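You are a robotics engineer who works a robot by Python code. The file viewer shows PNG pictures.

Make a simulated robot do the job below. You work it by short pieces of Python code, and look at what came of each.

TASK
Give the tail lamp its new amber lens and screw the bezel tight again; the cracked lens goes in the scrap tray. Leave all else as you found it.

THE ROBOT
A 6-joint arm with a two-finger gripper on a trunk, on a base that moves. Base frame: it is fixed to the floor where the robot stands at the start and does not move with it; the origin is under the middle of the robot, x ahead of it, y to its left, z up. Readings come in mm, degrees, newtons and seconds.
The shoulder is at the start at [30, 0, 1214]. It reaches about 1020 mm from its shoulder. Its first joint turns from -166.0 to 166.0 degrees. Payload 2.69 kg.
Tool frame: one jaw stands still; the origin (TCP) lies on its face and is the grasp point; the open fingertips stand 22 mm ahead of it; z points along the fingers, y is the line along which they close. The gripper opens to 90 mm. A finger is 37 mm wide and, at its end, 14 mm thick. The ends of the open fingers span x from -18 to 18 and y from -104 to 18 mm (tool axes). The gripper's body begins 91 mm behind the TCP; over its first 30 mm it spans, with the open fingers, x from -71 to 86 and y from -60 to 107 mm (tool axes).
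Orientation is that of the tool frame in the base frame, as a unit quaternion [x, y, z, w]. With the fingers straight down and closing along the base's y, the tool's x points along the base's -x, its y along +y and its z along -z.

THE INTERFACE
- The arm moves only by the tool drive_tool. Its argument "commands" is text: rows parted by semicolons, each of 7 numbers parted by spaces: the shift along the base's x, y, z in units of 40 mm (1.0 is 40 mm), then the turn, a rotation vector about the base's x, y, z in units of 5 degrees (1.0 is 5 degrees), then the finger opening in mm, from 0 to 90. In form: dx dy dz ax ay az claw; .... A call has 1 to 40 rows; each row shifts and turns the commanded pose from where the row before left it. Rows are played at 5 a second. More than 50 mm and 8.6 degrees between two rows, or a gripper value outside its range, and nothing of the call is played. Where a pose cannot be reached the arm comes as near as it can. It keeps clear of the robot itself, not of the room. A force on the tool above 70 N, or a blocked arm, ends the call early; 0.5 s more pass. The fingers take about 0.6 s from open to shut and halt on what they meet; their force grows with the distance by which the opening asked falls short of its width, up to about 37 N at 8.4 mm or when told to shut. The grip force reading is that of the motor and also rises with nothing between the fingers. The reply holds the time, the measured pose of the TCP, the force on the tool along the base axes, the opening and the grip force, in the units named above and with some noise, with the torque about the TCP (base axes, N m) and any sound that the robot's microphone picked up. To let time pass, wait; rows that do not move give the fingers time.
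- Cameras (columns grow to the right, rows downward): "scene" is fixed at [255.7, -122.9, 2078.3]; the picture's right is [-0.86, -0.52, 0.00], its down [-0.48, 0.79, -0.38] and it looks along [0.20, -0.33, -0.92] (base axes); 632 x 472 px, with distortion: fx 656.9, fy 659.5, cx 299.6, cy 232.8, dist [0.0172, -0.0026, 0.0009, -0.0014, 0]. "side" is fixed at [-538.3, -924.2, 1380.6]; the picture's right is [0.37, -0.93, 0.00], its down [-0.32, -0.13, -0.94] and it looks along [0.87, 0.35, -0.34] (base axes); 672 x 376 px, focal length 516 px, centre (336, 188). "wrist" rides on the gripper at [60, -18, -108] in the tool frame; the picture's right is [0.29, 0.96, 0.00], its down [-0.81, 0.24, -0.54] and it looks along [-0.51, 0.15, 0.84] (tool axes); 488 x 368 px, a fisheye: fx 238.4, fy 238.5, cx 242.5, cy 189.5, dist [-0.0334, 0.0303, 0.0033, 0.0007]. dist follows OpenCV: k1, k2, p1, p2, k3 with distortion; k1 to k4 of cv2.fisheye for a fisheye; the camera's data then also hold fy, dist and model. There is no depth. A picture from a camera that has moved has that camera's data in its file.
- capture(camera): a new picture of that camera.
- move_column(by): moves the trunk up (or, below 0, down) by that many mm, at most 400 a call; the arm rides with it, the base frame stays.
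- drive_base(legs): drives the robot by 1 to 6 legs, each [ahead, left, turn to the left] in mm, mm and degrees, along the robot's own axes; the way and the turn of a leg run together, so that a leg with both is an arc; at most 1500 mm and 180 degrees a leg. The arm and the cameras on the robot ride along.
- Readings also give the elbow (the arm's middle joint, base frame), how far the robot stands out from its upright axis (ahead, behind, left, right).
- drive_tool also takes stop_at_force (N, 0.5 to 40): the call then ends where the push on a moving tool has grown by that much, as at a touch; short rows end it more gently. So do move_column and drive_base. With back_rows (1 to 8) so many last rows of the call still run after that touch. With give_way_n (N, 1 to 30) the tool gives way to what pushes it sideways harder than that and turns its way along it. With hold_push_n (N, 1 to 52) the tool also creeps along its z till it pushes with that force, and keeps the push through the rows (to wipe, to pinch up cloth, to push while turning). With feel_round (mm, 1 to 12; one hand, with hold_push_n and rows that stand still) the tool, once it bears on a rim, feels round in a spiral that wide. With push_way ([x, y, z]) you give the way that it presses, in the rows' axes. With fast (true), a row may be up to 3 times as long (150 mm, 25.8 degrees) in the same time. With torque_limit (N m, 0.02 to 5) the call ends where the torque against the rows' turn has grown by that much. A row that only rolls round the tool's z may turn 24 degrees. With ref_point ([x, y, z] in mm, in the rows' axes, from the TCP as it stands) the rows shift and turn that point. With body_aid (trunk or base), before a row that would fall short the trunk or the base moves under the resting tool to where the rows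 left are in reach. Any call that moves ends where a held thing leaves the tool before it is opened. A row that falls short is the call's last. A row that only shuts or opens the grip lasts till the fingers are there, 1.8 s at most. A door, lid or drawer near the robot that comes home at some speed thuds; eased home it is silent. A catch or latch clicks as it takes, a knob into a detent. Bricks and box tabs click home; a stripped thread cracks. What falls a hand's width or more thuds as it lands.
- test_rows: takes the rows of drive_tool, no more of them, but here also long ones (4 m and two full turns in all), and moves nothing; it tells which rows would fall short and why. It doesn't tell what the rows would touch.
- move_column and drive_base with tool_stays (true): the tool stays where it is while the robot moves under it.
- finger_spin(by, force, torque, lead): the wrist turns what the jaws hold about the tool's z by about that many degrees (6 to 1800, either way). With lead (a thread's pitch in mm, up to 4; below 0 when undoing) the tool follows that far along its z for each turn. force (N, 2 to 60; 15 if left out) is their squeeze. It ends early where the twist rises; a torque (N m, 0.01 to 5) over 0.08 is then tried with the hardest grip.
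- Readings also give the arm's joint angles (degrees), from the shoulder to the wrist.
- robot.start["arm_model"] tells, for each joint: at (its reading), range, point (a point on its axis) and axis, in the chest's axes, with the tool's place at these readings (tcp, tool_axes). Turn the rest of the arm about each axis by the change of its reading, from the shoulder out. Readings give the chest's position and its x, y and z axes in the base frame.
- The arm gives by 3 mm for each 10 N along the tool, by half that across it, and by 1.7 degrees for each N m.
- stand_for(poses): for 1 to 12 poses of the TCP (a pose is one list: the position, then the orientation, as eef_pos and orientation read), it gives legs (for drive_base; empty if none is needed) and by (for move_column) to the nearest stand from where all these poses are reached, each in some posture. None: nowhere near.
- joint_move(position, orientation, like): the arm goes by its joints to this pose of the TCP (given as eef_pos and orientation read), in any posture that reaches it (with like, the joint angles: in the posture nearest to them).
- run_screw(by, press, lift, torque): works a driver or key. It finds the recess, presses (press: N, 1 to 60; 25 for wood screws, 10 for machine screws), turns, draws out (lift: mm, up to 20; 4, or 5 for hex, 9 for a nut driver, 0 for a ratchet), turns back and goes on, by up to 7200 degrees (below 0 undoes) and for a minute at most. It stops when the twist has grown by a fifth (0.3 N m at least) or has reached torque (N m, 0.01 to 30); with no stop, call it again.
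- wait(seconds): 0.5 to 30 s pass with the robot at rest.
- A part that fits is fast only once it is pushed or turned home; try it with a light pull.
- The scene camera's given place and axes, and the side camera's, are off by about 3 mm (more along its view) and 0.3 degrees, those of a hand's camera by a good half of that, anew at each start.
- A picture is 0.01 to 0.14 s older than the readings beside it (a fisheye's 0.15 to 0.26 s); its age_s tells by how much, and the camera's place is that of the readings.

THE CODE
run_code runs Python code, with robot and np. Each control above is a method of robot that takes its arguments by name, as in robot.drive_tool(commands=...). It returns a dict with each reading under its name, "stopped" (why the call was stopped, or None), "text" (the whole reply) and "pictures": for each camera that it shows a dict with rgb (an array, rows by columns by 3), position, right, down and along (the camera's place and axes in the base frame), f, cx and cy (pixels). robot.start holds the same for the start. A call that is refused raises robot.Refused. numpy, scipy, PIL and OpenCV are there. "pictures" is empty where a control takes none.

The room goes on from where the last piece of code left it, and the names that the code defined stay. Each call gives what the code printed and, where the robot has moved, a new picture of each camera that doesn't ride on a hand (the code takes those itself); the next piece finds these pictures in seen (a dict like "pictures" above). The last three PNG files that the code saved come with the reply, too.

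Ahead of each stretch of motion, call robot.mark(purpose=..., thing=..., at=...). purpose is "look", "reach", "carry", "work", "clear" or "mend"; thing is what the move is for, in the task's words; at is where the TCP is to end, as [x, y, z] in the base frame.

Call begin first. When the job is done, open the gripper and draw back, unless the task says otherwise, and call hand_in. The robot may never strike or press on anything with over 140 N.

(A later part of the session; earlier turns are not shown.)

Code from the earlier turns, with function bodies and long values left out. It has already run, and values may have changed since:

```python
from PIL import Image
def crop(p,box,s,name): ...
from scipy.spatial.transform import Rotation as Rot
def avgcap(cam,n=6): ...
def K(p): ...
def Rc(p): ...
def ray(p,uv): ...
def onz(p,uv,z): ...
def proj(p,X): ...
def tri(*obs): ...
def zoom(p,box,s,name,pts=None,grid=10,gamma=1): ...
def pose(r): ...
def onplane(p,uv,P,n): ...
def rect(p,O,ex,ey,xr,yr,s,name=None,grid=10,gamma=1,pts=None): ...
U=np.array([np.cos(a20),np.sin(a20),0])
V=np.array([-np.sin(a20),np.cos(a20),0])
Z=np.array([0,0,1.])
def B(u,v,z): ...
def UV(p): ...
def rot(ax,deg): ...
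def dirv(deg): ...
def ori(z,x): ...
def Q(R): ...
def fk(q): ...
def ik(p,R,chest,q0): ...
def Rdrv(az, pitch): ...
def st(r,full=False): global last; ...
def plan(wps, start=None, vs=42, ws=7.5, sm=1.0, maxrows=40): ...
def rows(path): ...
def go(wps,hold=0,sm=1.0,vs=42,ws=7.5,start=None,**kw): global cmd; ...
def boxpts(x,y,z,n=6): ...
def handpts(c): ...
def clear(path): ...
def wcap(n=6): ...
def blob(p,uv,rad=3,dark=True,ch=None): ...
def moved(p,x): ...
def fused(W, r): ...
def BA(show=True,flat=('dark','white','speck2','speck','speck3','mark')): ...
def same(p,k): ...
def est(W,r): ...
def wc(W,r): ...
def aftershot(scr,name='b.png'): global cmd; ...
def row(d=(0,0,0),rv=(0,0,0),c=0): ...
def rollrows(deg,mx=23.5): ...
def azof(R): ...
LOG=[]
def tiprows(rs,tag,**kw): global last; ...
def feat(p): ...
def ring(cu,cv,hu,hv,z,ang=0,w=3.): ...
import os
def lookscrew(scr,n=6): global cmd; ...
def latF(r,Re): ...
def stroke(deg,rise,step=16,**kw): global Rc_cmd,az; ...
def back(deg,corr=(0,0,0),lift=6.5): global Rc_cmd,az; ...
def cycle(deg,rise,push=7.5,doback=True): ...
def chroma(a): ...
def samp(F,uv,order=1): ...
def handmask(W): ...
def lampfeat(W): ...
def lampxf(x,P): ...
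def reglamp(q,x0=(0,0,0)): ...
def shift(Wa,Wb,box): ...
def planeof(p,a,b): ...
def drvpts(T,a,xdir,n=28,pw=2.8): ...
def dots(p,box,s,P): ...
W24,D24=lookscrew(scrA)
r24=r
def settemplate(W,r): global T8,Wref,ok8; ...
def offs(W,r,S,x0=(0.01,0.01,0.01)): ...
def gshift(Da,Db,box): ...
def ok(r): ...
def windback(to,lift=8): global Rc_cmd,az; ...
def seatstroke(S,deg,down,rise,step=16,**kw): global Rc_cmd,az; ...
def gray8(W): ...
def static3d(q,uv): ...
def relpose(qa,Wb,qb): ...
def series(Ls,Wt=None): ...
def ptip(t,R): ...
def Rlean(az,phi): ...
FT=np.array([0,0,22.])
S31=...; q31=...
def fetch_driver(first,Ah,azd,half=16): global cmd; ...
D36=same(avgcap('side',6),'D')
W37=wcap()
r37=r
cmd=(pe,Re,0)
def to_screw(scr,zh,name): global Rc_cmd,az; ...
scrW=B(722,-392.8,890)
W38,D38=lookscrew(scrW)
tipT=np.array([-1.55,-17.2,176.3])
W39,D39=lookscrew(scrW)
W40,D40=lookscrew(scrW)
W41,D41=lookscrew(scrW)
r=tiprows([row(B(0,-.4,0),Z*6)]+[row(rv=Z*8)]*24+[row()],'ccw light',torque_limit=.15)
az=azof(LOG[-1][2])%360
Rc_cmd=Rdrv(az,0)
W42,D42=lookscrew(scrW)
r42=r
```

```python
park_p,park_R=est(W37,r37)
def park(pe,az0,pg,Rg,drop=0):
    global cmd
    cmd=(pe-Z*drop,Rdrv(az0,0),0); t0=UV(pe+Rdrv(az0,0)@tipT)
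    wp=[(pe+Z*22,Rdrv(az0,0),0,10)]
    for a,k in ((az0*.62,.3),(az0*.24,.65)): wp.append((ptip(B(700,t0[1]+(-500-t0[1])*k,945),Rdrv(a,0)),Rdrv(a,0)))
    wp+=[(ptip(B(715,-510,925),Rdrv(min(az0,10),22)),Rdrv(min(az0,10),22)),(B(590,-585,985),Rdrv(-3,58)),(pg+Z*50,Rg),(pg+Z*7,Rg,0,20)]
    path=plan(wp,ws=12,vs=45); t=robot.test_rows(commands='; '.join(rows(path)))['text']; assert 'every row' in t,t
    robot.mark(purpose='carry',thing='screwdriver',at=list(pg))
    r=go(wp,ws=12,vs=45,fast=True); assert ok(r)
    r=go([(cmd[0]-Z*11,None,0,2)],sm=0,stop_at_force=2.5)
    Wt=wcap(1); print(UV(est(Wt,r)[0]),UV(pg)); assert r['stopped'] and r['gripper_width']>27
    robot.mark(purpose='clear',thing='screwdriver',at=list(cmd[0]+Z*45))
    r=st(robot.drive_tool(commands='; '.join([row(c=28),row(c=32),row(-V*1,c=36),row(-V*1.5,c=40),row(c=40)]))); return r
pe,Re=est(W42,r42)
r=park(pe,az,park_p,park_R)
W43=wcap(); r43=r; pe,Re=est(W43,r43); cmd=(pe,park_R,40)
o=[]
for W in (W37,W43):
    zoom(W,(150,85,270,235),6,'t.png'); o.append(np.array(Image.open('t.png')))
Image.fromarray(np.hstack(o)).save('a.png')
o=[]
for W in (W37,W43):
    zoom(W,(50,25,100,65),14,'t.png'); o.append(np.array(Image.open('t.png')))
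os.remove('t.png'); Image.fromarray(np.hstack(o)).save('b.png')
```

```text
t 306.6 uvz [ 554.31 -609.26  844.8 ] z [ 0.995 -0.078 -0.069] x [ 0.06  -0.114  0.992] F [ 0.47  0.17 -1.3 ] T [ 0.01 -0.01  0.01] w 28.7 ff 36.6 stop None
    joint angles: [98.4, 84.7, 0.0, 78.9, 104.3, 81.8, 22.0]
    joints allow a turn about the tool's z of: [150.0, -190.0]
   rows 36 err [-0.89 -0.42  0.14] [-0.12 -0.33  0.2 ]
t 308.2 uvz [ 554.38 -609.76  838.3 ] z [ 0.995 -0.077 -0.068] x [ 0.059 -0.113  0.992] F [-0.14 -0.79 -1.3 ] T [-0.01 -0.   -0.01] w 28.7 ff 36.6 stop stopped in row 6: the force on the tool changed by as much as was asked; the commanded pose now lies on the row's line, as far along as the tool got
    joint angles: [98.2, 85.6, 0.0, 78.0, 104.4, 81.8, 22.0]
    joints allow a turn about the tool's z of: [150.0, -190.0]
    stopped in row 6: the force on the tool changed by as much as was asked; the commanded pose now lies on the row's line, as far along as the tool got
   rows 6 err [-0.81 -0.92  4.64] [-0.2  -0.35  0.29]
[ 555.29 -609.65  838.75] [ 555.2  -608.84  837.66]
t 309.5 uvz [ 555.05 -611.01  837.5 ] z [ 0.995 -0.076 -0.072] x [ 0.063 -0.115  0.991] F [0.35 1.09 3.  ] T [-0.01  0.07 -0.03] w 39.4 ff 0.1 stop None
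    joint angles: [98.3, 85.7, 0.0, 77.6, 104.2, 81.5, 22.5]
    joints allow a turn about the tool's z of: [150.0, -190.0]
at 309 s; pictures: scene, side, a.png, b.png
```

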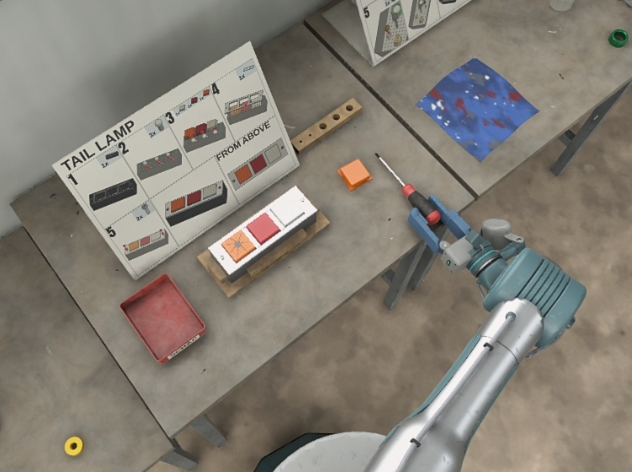

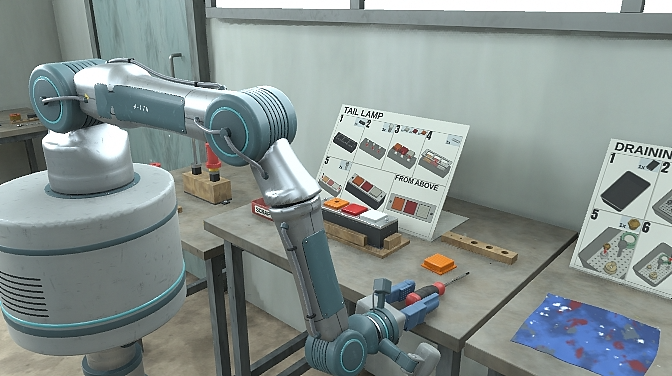

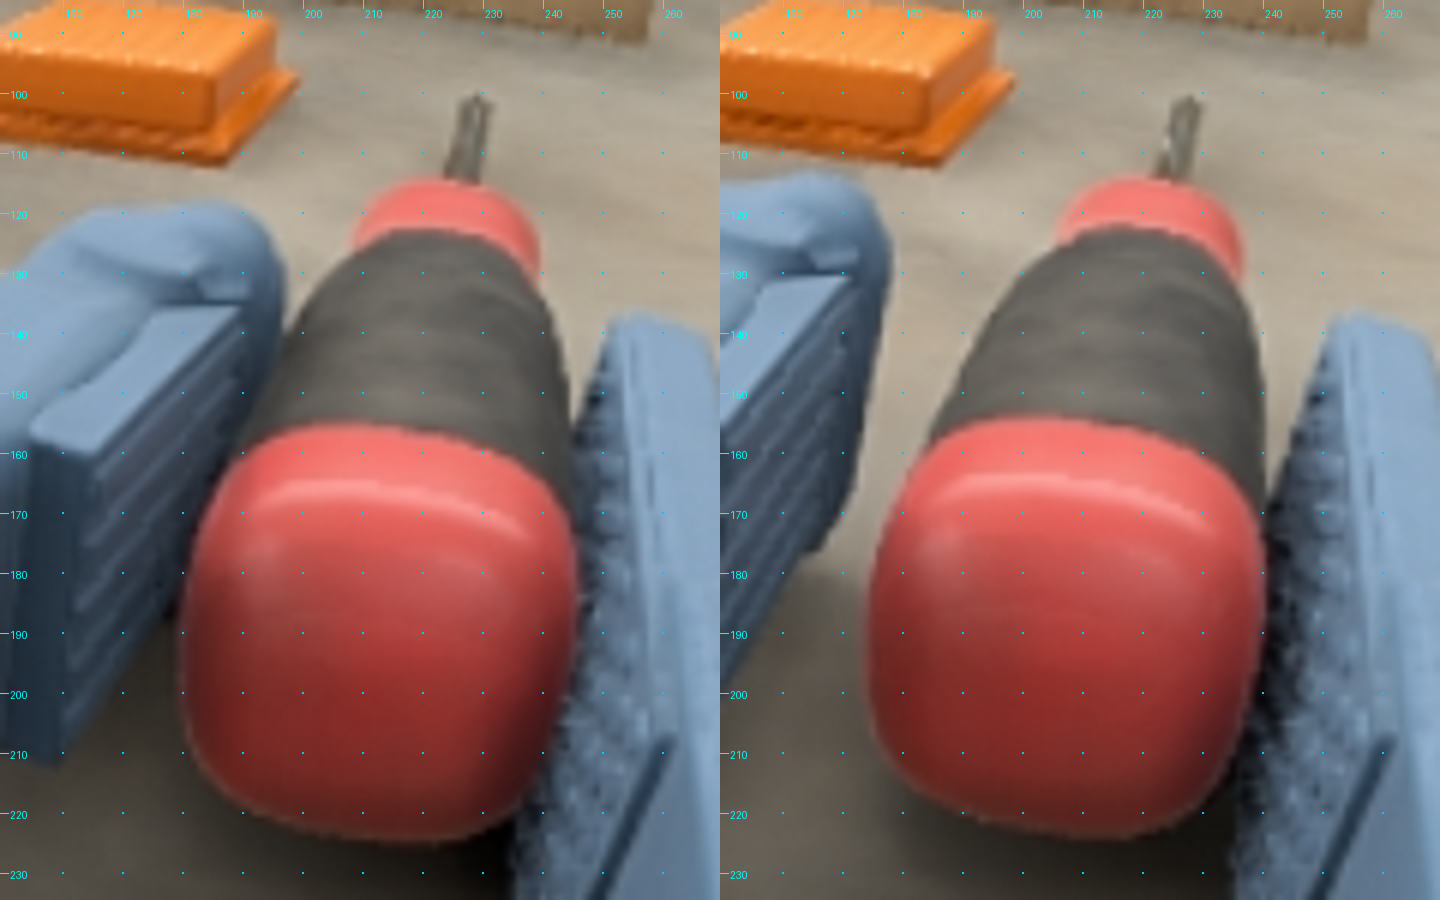

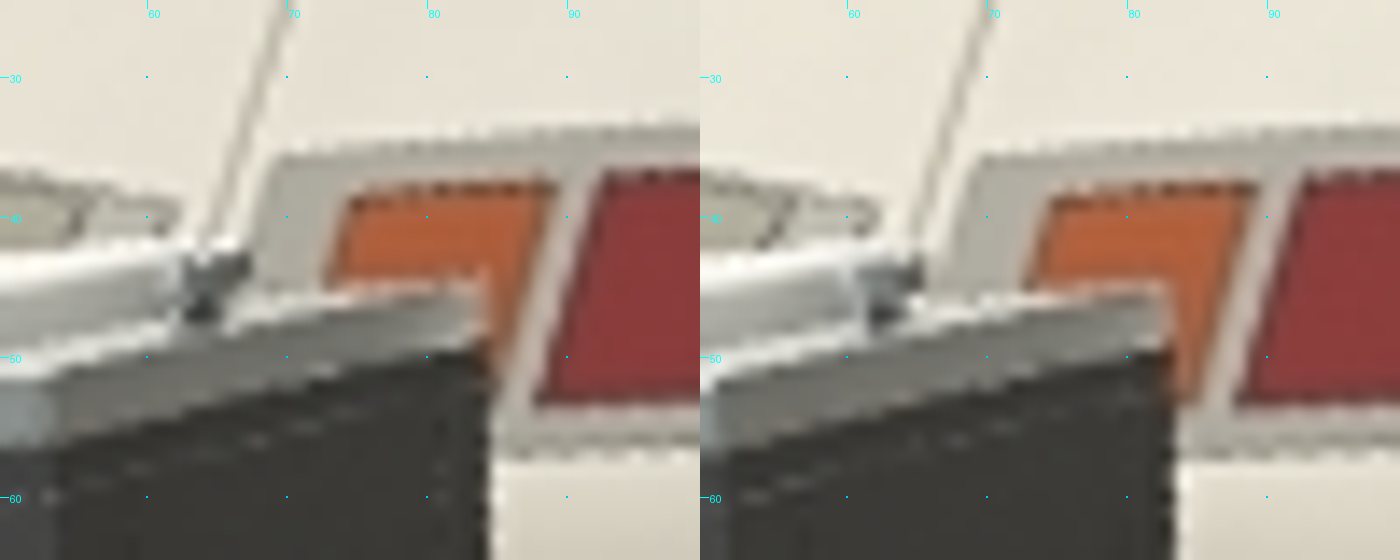

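```python
Rb=Rlean(89.5,11.5)
pb=B(760.5,-293.5,886.6+14)-Rb@FT
wp=[(pe+B(0,-1,45),park_R,44,20),(B(620,-520,960),Rdrv(20,45),60),(pb+B(-5,-15,35),Rb,84),(pb,Rb,84,20)]
t=robot.test_rows(commands='; '.join(rows(plan(wp))))['text']; assert 'every row' in t
robot.mark(purpose='reach',thing='bezel',at=list(pb-Z*18))
r=go(wp,hold=1)
W44=wcap(); r44=r; q44=wc(W44,r44); pe,Re=est(W44,r44); S44=same(avgcap('scene',6),'S'); print('fixed tip',UV(pe+Re@FT),azof(Re))
o=[]
for q in (q31,q44):
    rect(q,B(0,0,887.7),-V,-U,(170,420),(-775,-670),4.9,'t.png'); o.append(np.array(Image.open('t.png')))
os.remove('t.png'); Image.fromarray(np.vstack(o)).save('a.png')
for n,a,b in [('tray',(166,273.5),(312.5,196.6)),('tray',(206,328),(276,209.7)),('tray',(159,363),(251,200.3)),('tray',(120,305),(287.5,188.3))]:
    X,e=tri((S44,a),(D36,b)); print(n,UV(X),e)
rect(wc(W24,r24),B(0,0,851),-V,-U,(-40,200),(-800,-610),5,'b.png')
```

```text
t 314.5 uvz [ 757.35 -292.62  923.7 ] z [ 0.195  0.003 -0.981] x [0.009 1.    0.005] F [-0.21  0.56 -0.9 ] T [-0.    0.01 -0.02] w 84.7 ff 0.1 stop None
    joint angles: [45.8, 47.6, 0.0, 100.8, 13.8, 21.9, 52.3]
    joints allow a turn about the tool's z of: [120.0, -220.0]
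   rows 25 err [1.24 0.85 1.54] [ 0.31  0.25 -0.01]
fixed tip [ 761.4  -292.75  901.69] 89.44650677743223
tray [775.04 -95.9  855.5 ] [0.8, 0.8]
tray [638.24 -94.3  857.4 ] [1.9, 1.9]
tray [639.88  11.44 855.5 ] [2.6, 2.6]
tray [777.4    8.71 854.2 ] [0.4, 0.4]
at 315 s; pictures: scene, side, a.png, b.png
```

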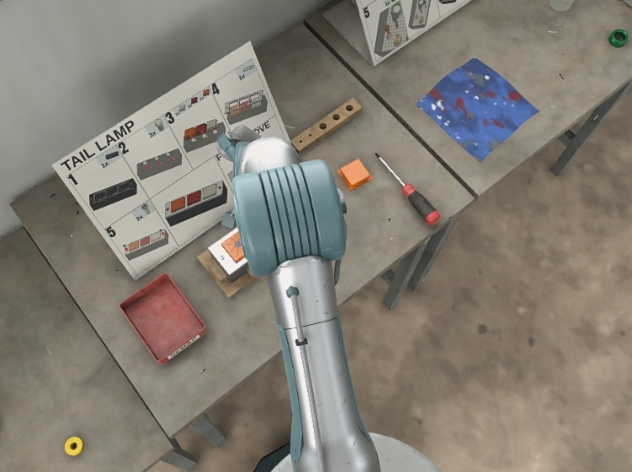

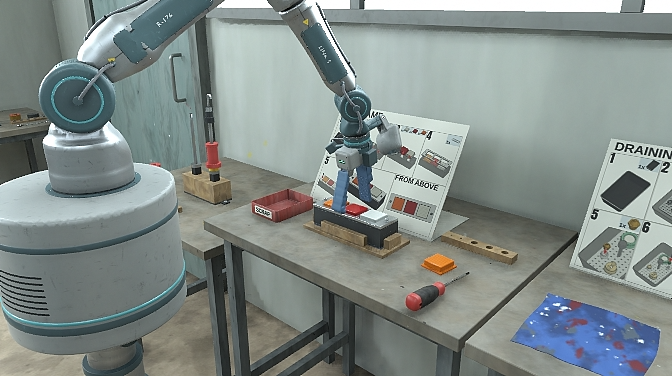

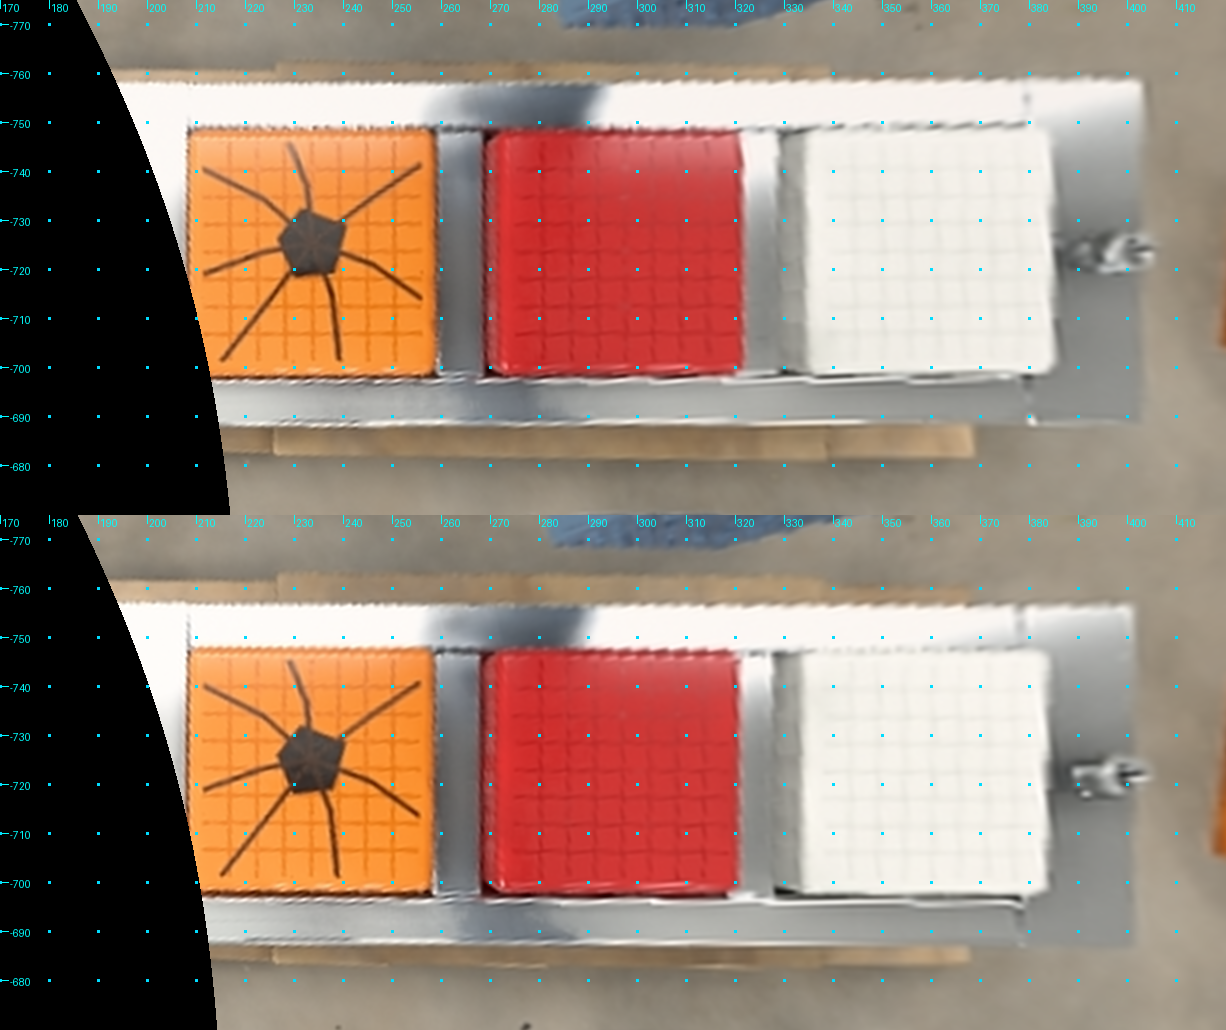

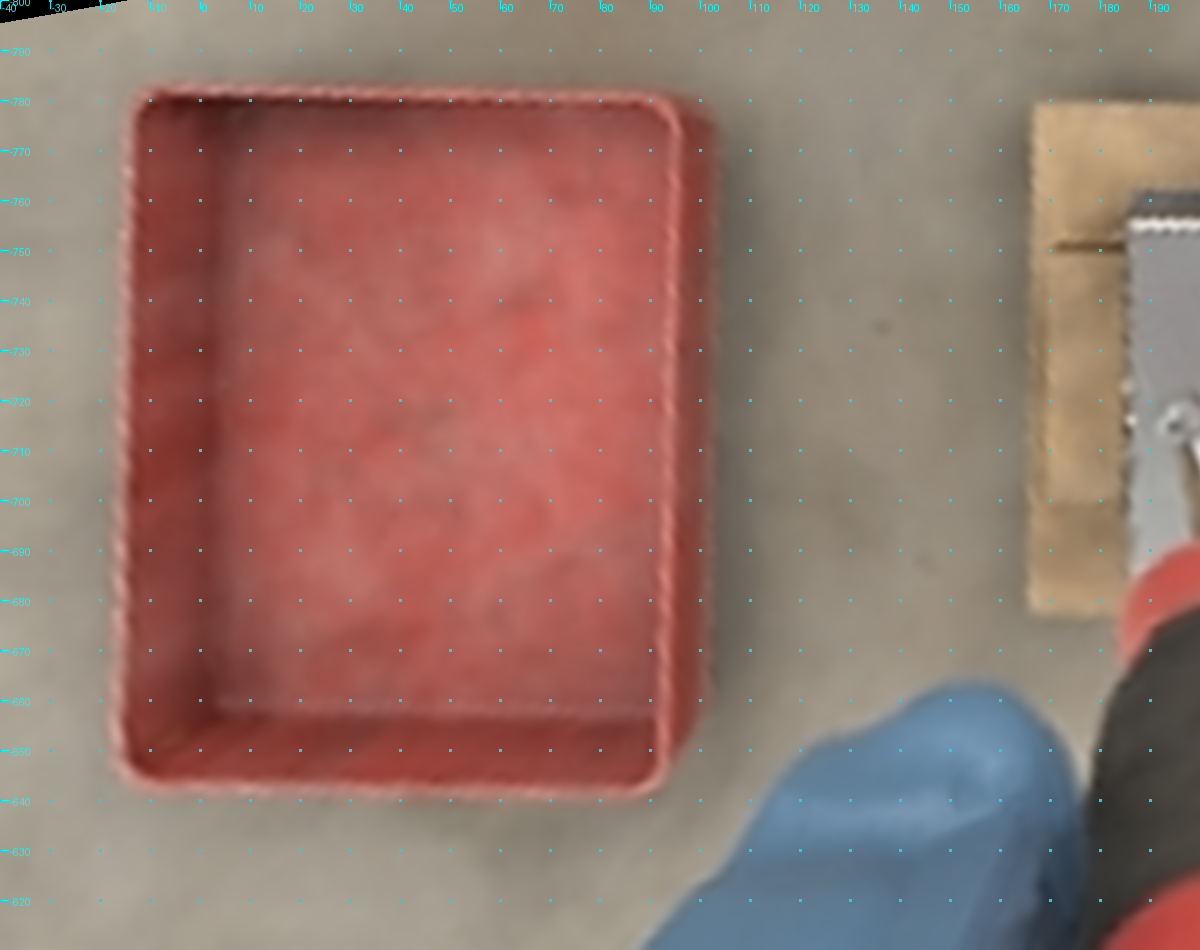

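```python
cmd=(pe,Re,84); Rb=Rlean(89.8,11.5)
pb2=B(757.4,-293.7,883.1)-Rb@FT
r=go([(pb2+B(1.8,0,3),Rb,78,8),(pb2,Rb,75,3)],sm=.5)
Wt=wcap(2); pe,Re=est(Wt,r); print('fixed tip',UV(pe+Re@FT)); e=pb2-pe
r=st(robot.drive_tool(commands='; '.join([row(e*.6,c=72),row(c=69),row(c=64.5),row(c=64.5)])))
W45=wcap(); r45=r; q45=wc(W45,r45); pe,Re=est(W45,r45); D45=same(avgcap('side',6),'D'); print('fixed tip',UV(pe+Re@FT)); cmd=(pe,Rb,64.5)
bez_p,bez_R=pe.copy(),Re.copy()
if 67<r['gripper_width']<70.5:
    robot.mark(purpose='carry',thing='bezel',at=list(pe+Z*40))
    r=go([(pe+Z*9,None,64.5,2)],sm=0,hold=1,stop_at_force=4)
W46=wcap(); r46=r; q46=wc(W46,r46); pe,Re=est(W46,r46); D46=same(avgcap('side',6),'D'); print('fixed tip',UV(pe+Re@FT))
zoom(W46,(60,60,300,280),5,'a.png',grid=20)
zoom(D46,(300,180,410,250),12,'c.png')
```

```text
t 316.0 uvz [ 752.65 -295.18  904.7 ] z [ 0.203 -0.002 -0.979] x [ 0.004  1.    -0.001] F [ 0.26 -0.12 -0.2 ] T [ 0.02 -0.   -0.01] w 74.7 ff 0.1 stop None
    joint angles: [46.2, 49.4, 0.0, 101.3, 15.4, 19.3, 49.9]
    joints allow a turn about the tool's z of: [120.0, -220.0]
   rows 5 err [-0.37 -1.5   0.04] [-0.05 -0.22 -0.03]
fixed tip [ 757.57 -294.95  882.76]
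t 317.3 uvz [ 751.96 -294.16  906.1 ] z [ 0.193 -0.002 -0.981] x [ 0.005  1.    -0.001] F [-1.2  -0.22  2.7 ] T [ 0.02  0.2  -0.01] w 68.4 ff 15.5 stop None
    mean force: [-1.14, 0.41, 1.96]
    joint angles: [46.0, 49.5, 0.0, 100.9, 14.2, 20.0, 51.1]
    joints allow a turn about the tool's z of: [120.0, -220.0]
fixed tip [ 756.84 -293.97  884.31]
t 318.9 uvz [ 751.81 -293.46  914.1 ] z [ 0.201 -0.005 -0.98 ] x [ 0.003  1.    -0.004] F [ 0.36 -0.4  -3.1 ] T [-0.19 -0.06  0.01] w 68.4 ff 15.1 stop None
    joint angles: [45.9, 48.4, 0.0, 101.6, 14.2, 19.8, 51.2]
    joints allow a turn about the tool's z of: [120.0, -220.0]
   rows 6 err [-0.79  0.47 -0.8 ] [-0.25 -0.08  0.05]
fixed tip [ 757.08 -293.4   891.67]
at 319 s; pictures: scene, side, a.png, c.png
```

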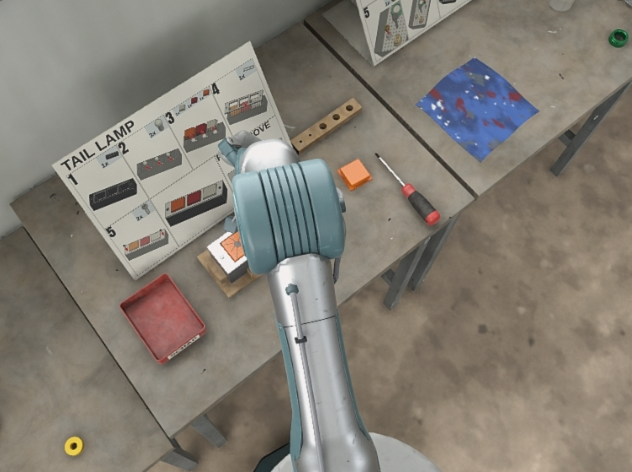

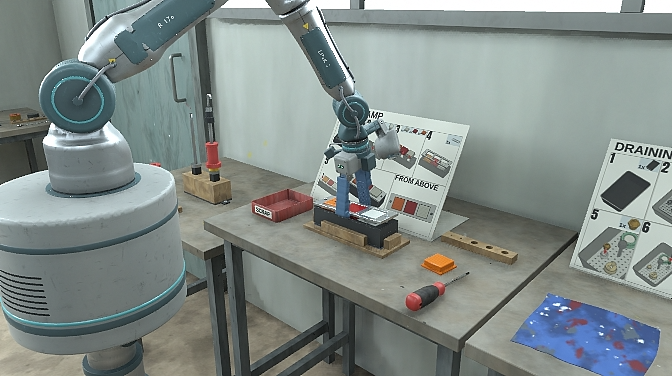

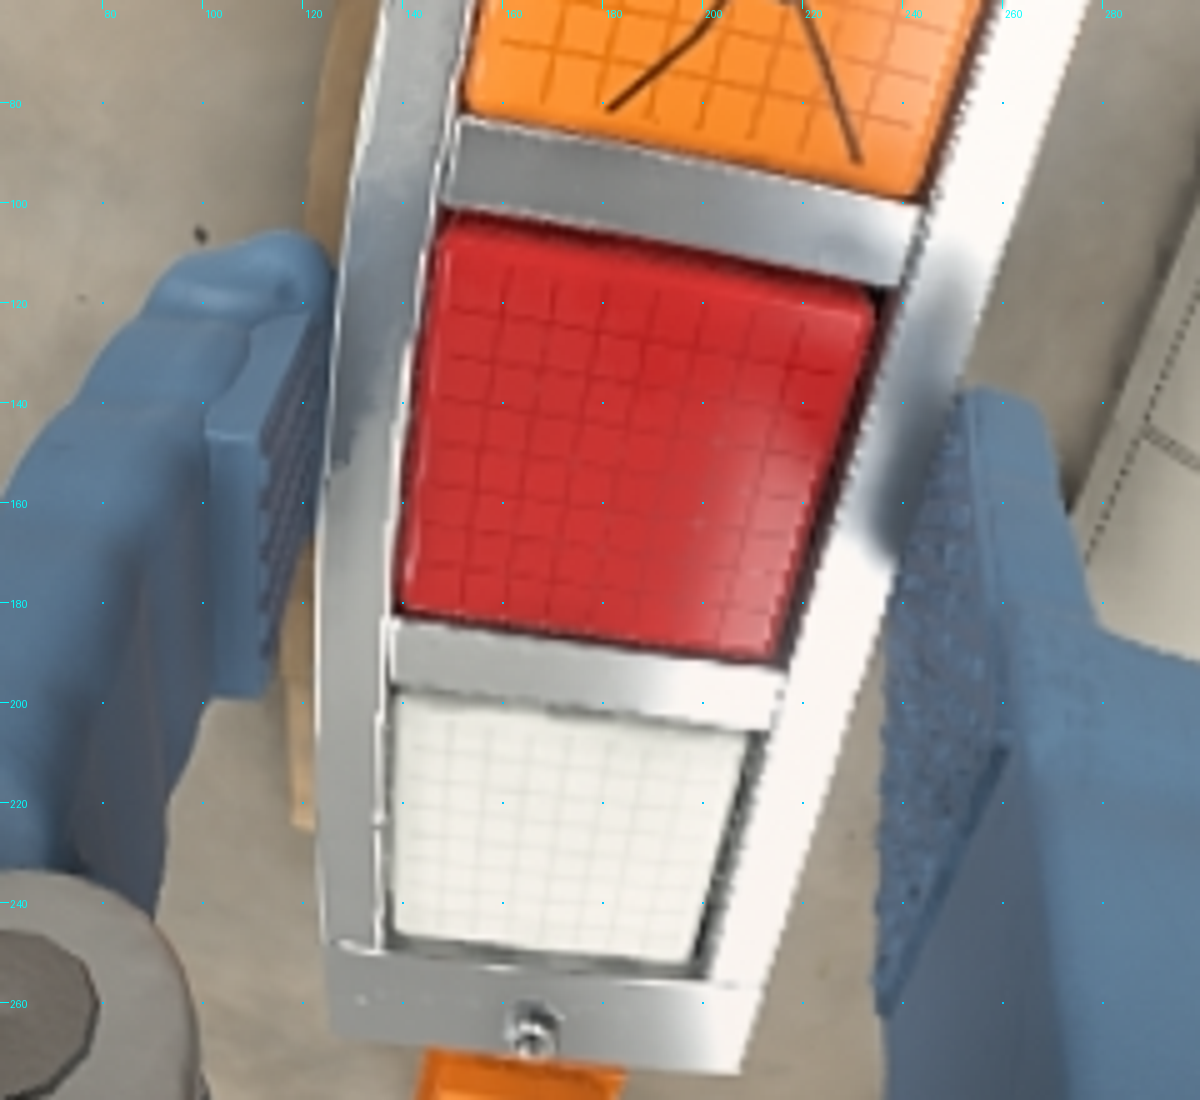

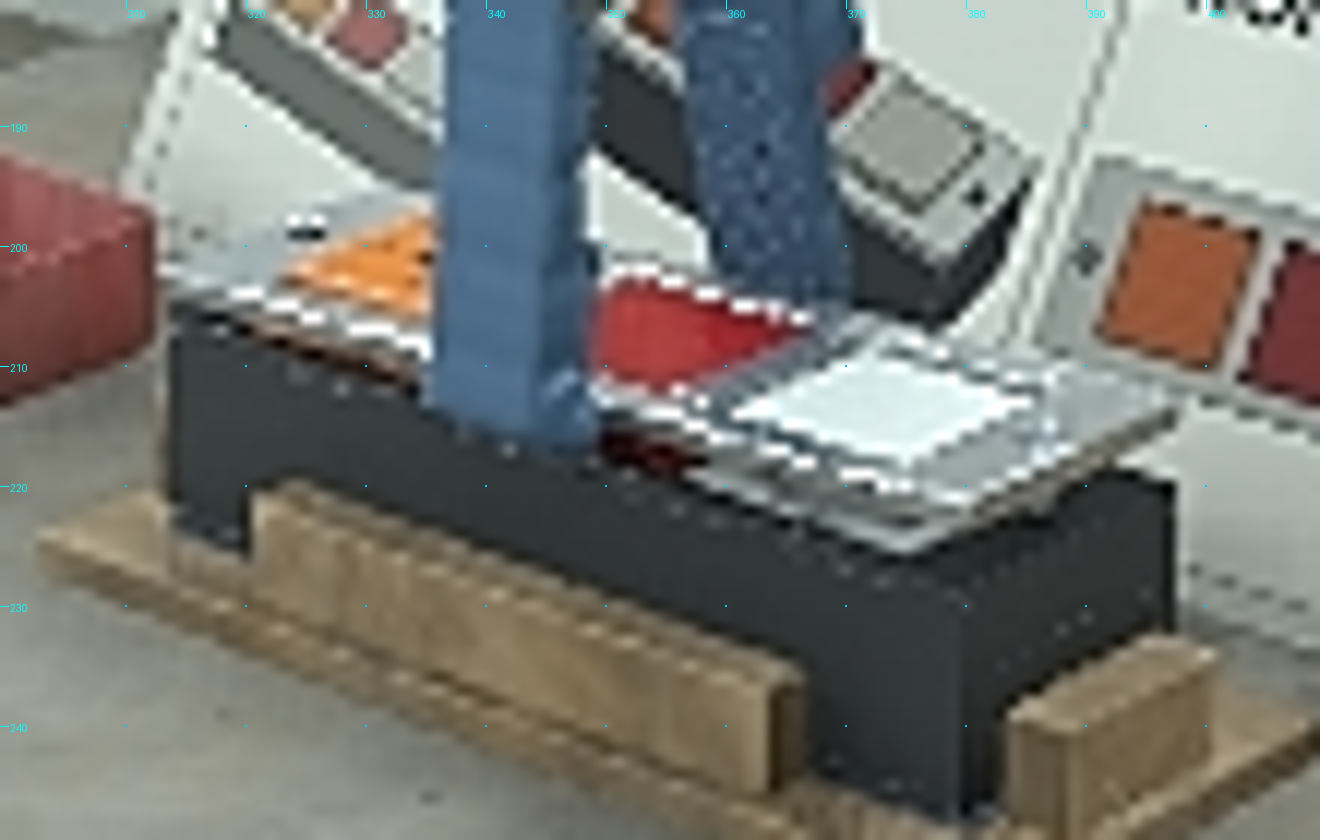

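```python
gp=np.array([0,-35,12.])
robot.mark(purpose='mend',thing='bezel',at=list(pe))
rs=[row(c=61)]*2+[row(rv=U*.5,c=61)]*5+[row(c=61)]*2
r=st(robot.drive_tool(commands='; '.join(rs),ref_point=[float(x) for x in Rb@gp],stop_at_force=5))
W47=wcap(); r47=r; q47=wc(W47,r47); pe,Re=est(W47,r47); D47=same(avgcap('side',6),'D'); print('fixed tip',UV(pe+Re@FT))
zoom(W47,(60,60,300,280),5,'a.png',grid=20)
zoom(D47,(300,180,410,250),12,'c.png')
```

```text
t 321.3 uvz [ 751.43 -294.45  914.3 ] z [ 0.204  0.034 -0.978] x [0.005 0.999 0.035] F [-0.34 -0.23 -2.6 ] T [-0.2  -0.06 -0.03] w 68.0 ff 28.0 stop None
    mean force: [-0.16, -0.33, -2.83]
    joint angles: [47.0, 48.6, 0.0, 101.0, 19.8, 21.7, 45.4]
    joints allow a turn about the tool's z of: [120.0, -220.0]
fixed tip [ 755.67 -293.93  892.5 ]
at 321 s; pictures: scene, side, a.png, c.png
```

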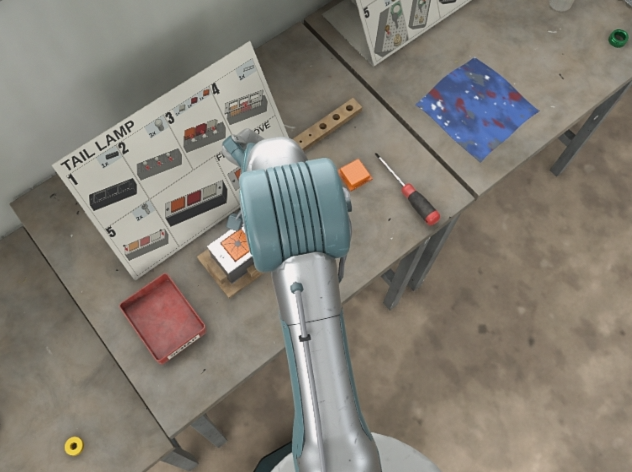

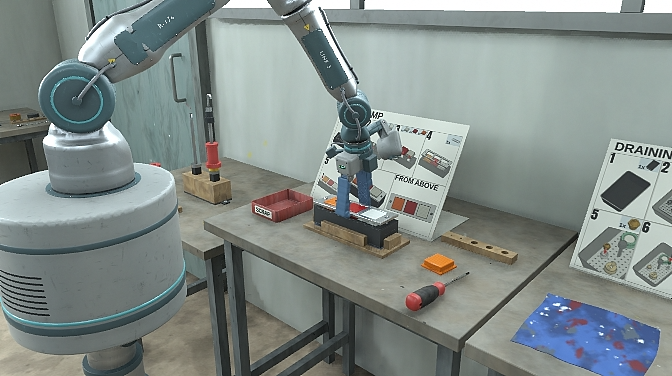

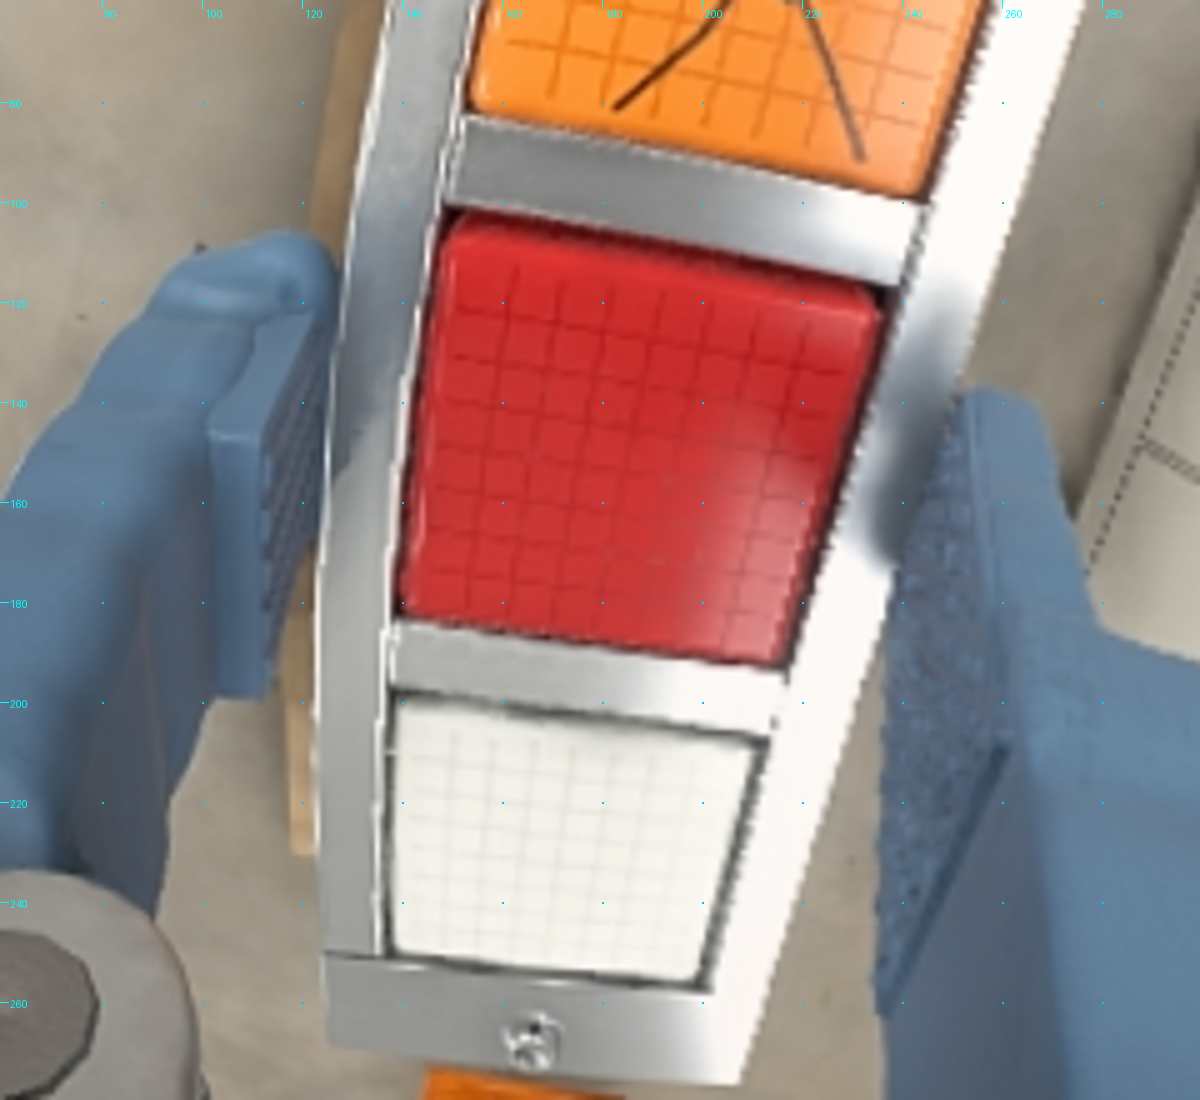

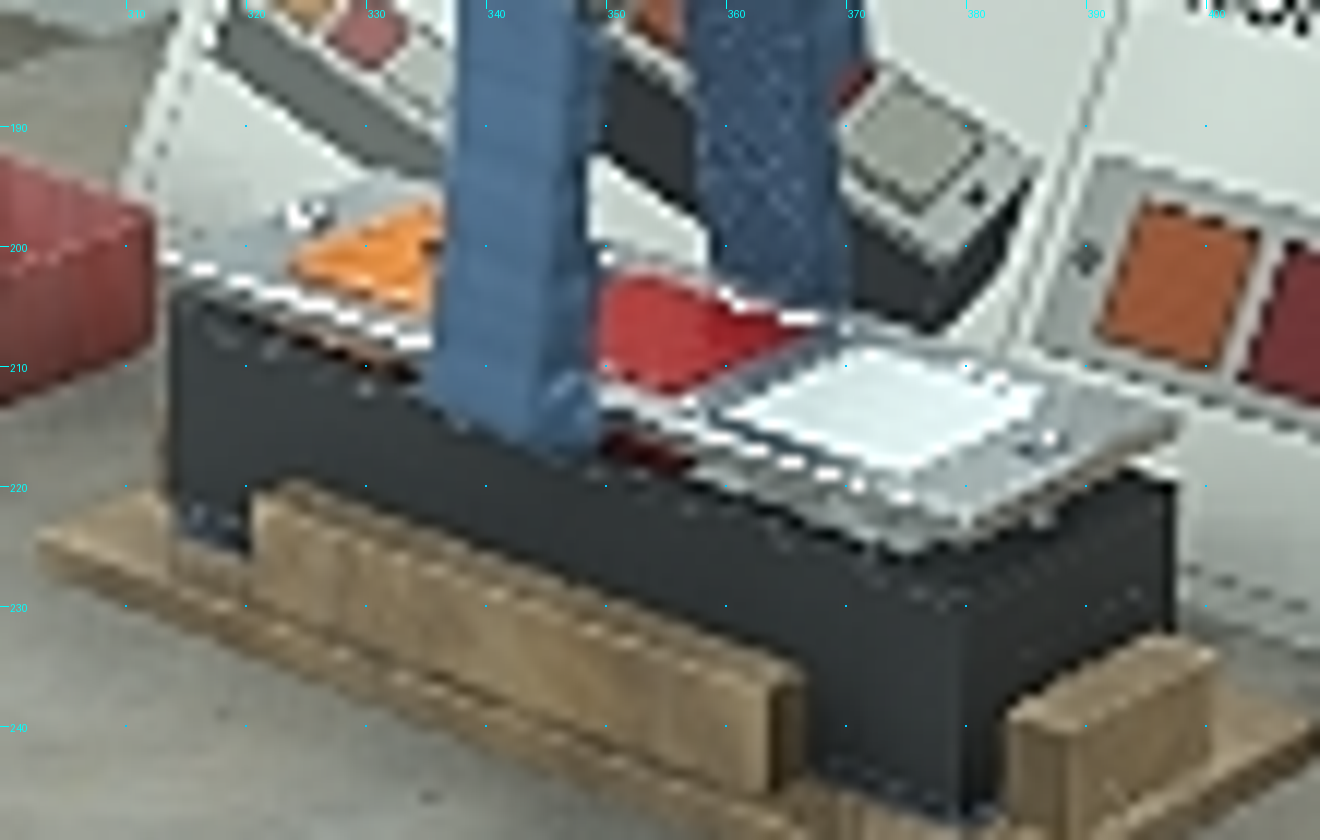

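```python
qq,n,e=relpose(q45,W47,q47); g45=bez_p+bez_R@gp; tc=Rc(q45).T@(g45-q45['position'])
dd=(qq['position']+Rc(qq)@tc)-g45; drv=np.degrees(Rot.from_matrix(Rc(qq)@Rc(q45).T).as_rotvec()); print(UV(dd),UV(drv),n,e)
d=-dd-Z*1.0
rs=[row(d*.1,-U*1.25,61)]*2+[row(d*.2,c=61)]*4+[row(c=64.5)]*2
r=st(robot.drive_tool(commands='; '.join(rs),ref_point=[float(x) for x in Re@gp],stop_at_force=9))
W48=wcap(); r48=r; D48=same(avgcap('side',6),'D'); pe,Re=est(W48,r48); print('fixed tip',UV(pe+Re@FT))
zoom(W48,(60,60,300,280),5,'a.png',grid=20)
zoom(D48,(300,180,410,250),12,'c.png')
o=[]
for S in (S31,S44):
    rect(S,B(555,0,836),U*np.cos(.06)-Z*np.sin(.06),-V,(-50,200),(565,630),5,'t.png'); o.append(np.array(Image.open('t.png')))
os.remove('t.png'); Image.fromarray(np.vstack(o)).save('b.png')
```

```text
[-0.08  0.27  8.19] [ 2.09 -0.51  0.03] 90 0.12436904481934619
t 323.1 uvz [ 752.99 -293.78  907.6 ] z [ 0.192  0.006 -0.981] x [0.006 1.    0.007] F [-0.01  0.32  6.2 ] T [ 0.1   0.37 -0.1 ] w 68.0 ff 15.3 stop None
    mean force: [1.29, 0.18, 6.69]
    joint angles: [46.1, 49.4, 0.0, 100.7, 15.0, 20.6, 50.4]
    joints allow a turn about the tool's z of: [120.0, -220.0]
fixed tip [ 757.51 -292.91  886.27]
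at 323 s; pictures: scene, side, a.png, c.png, b.png
```

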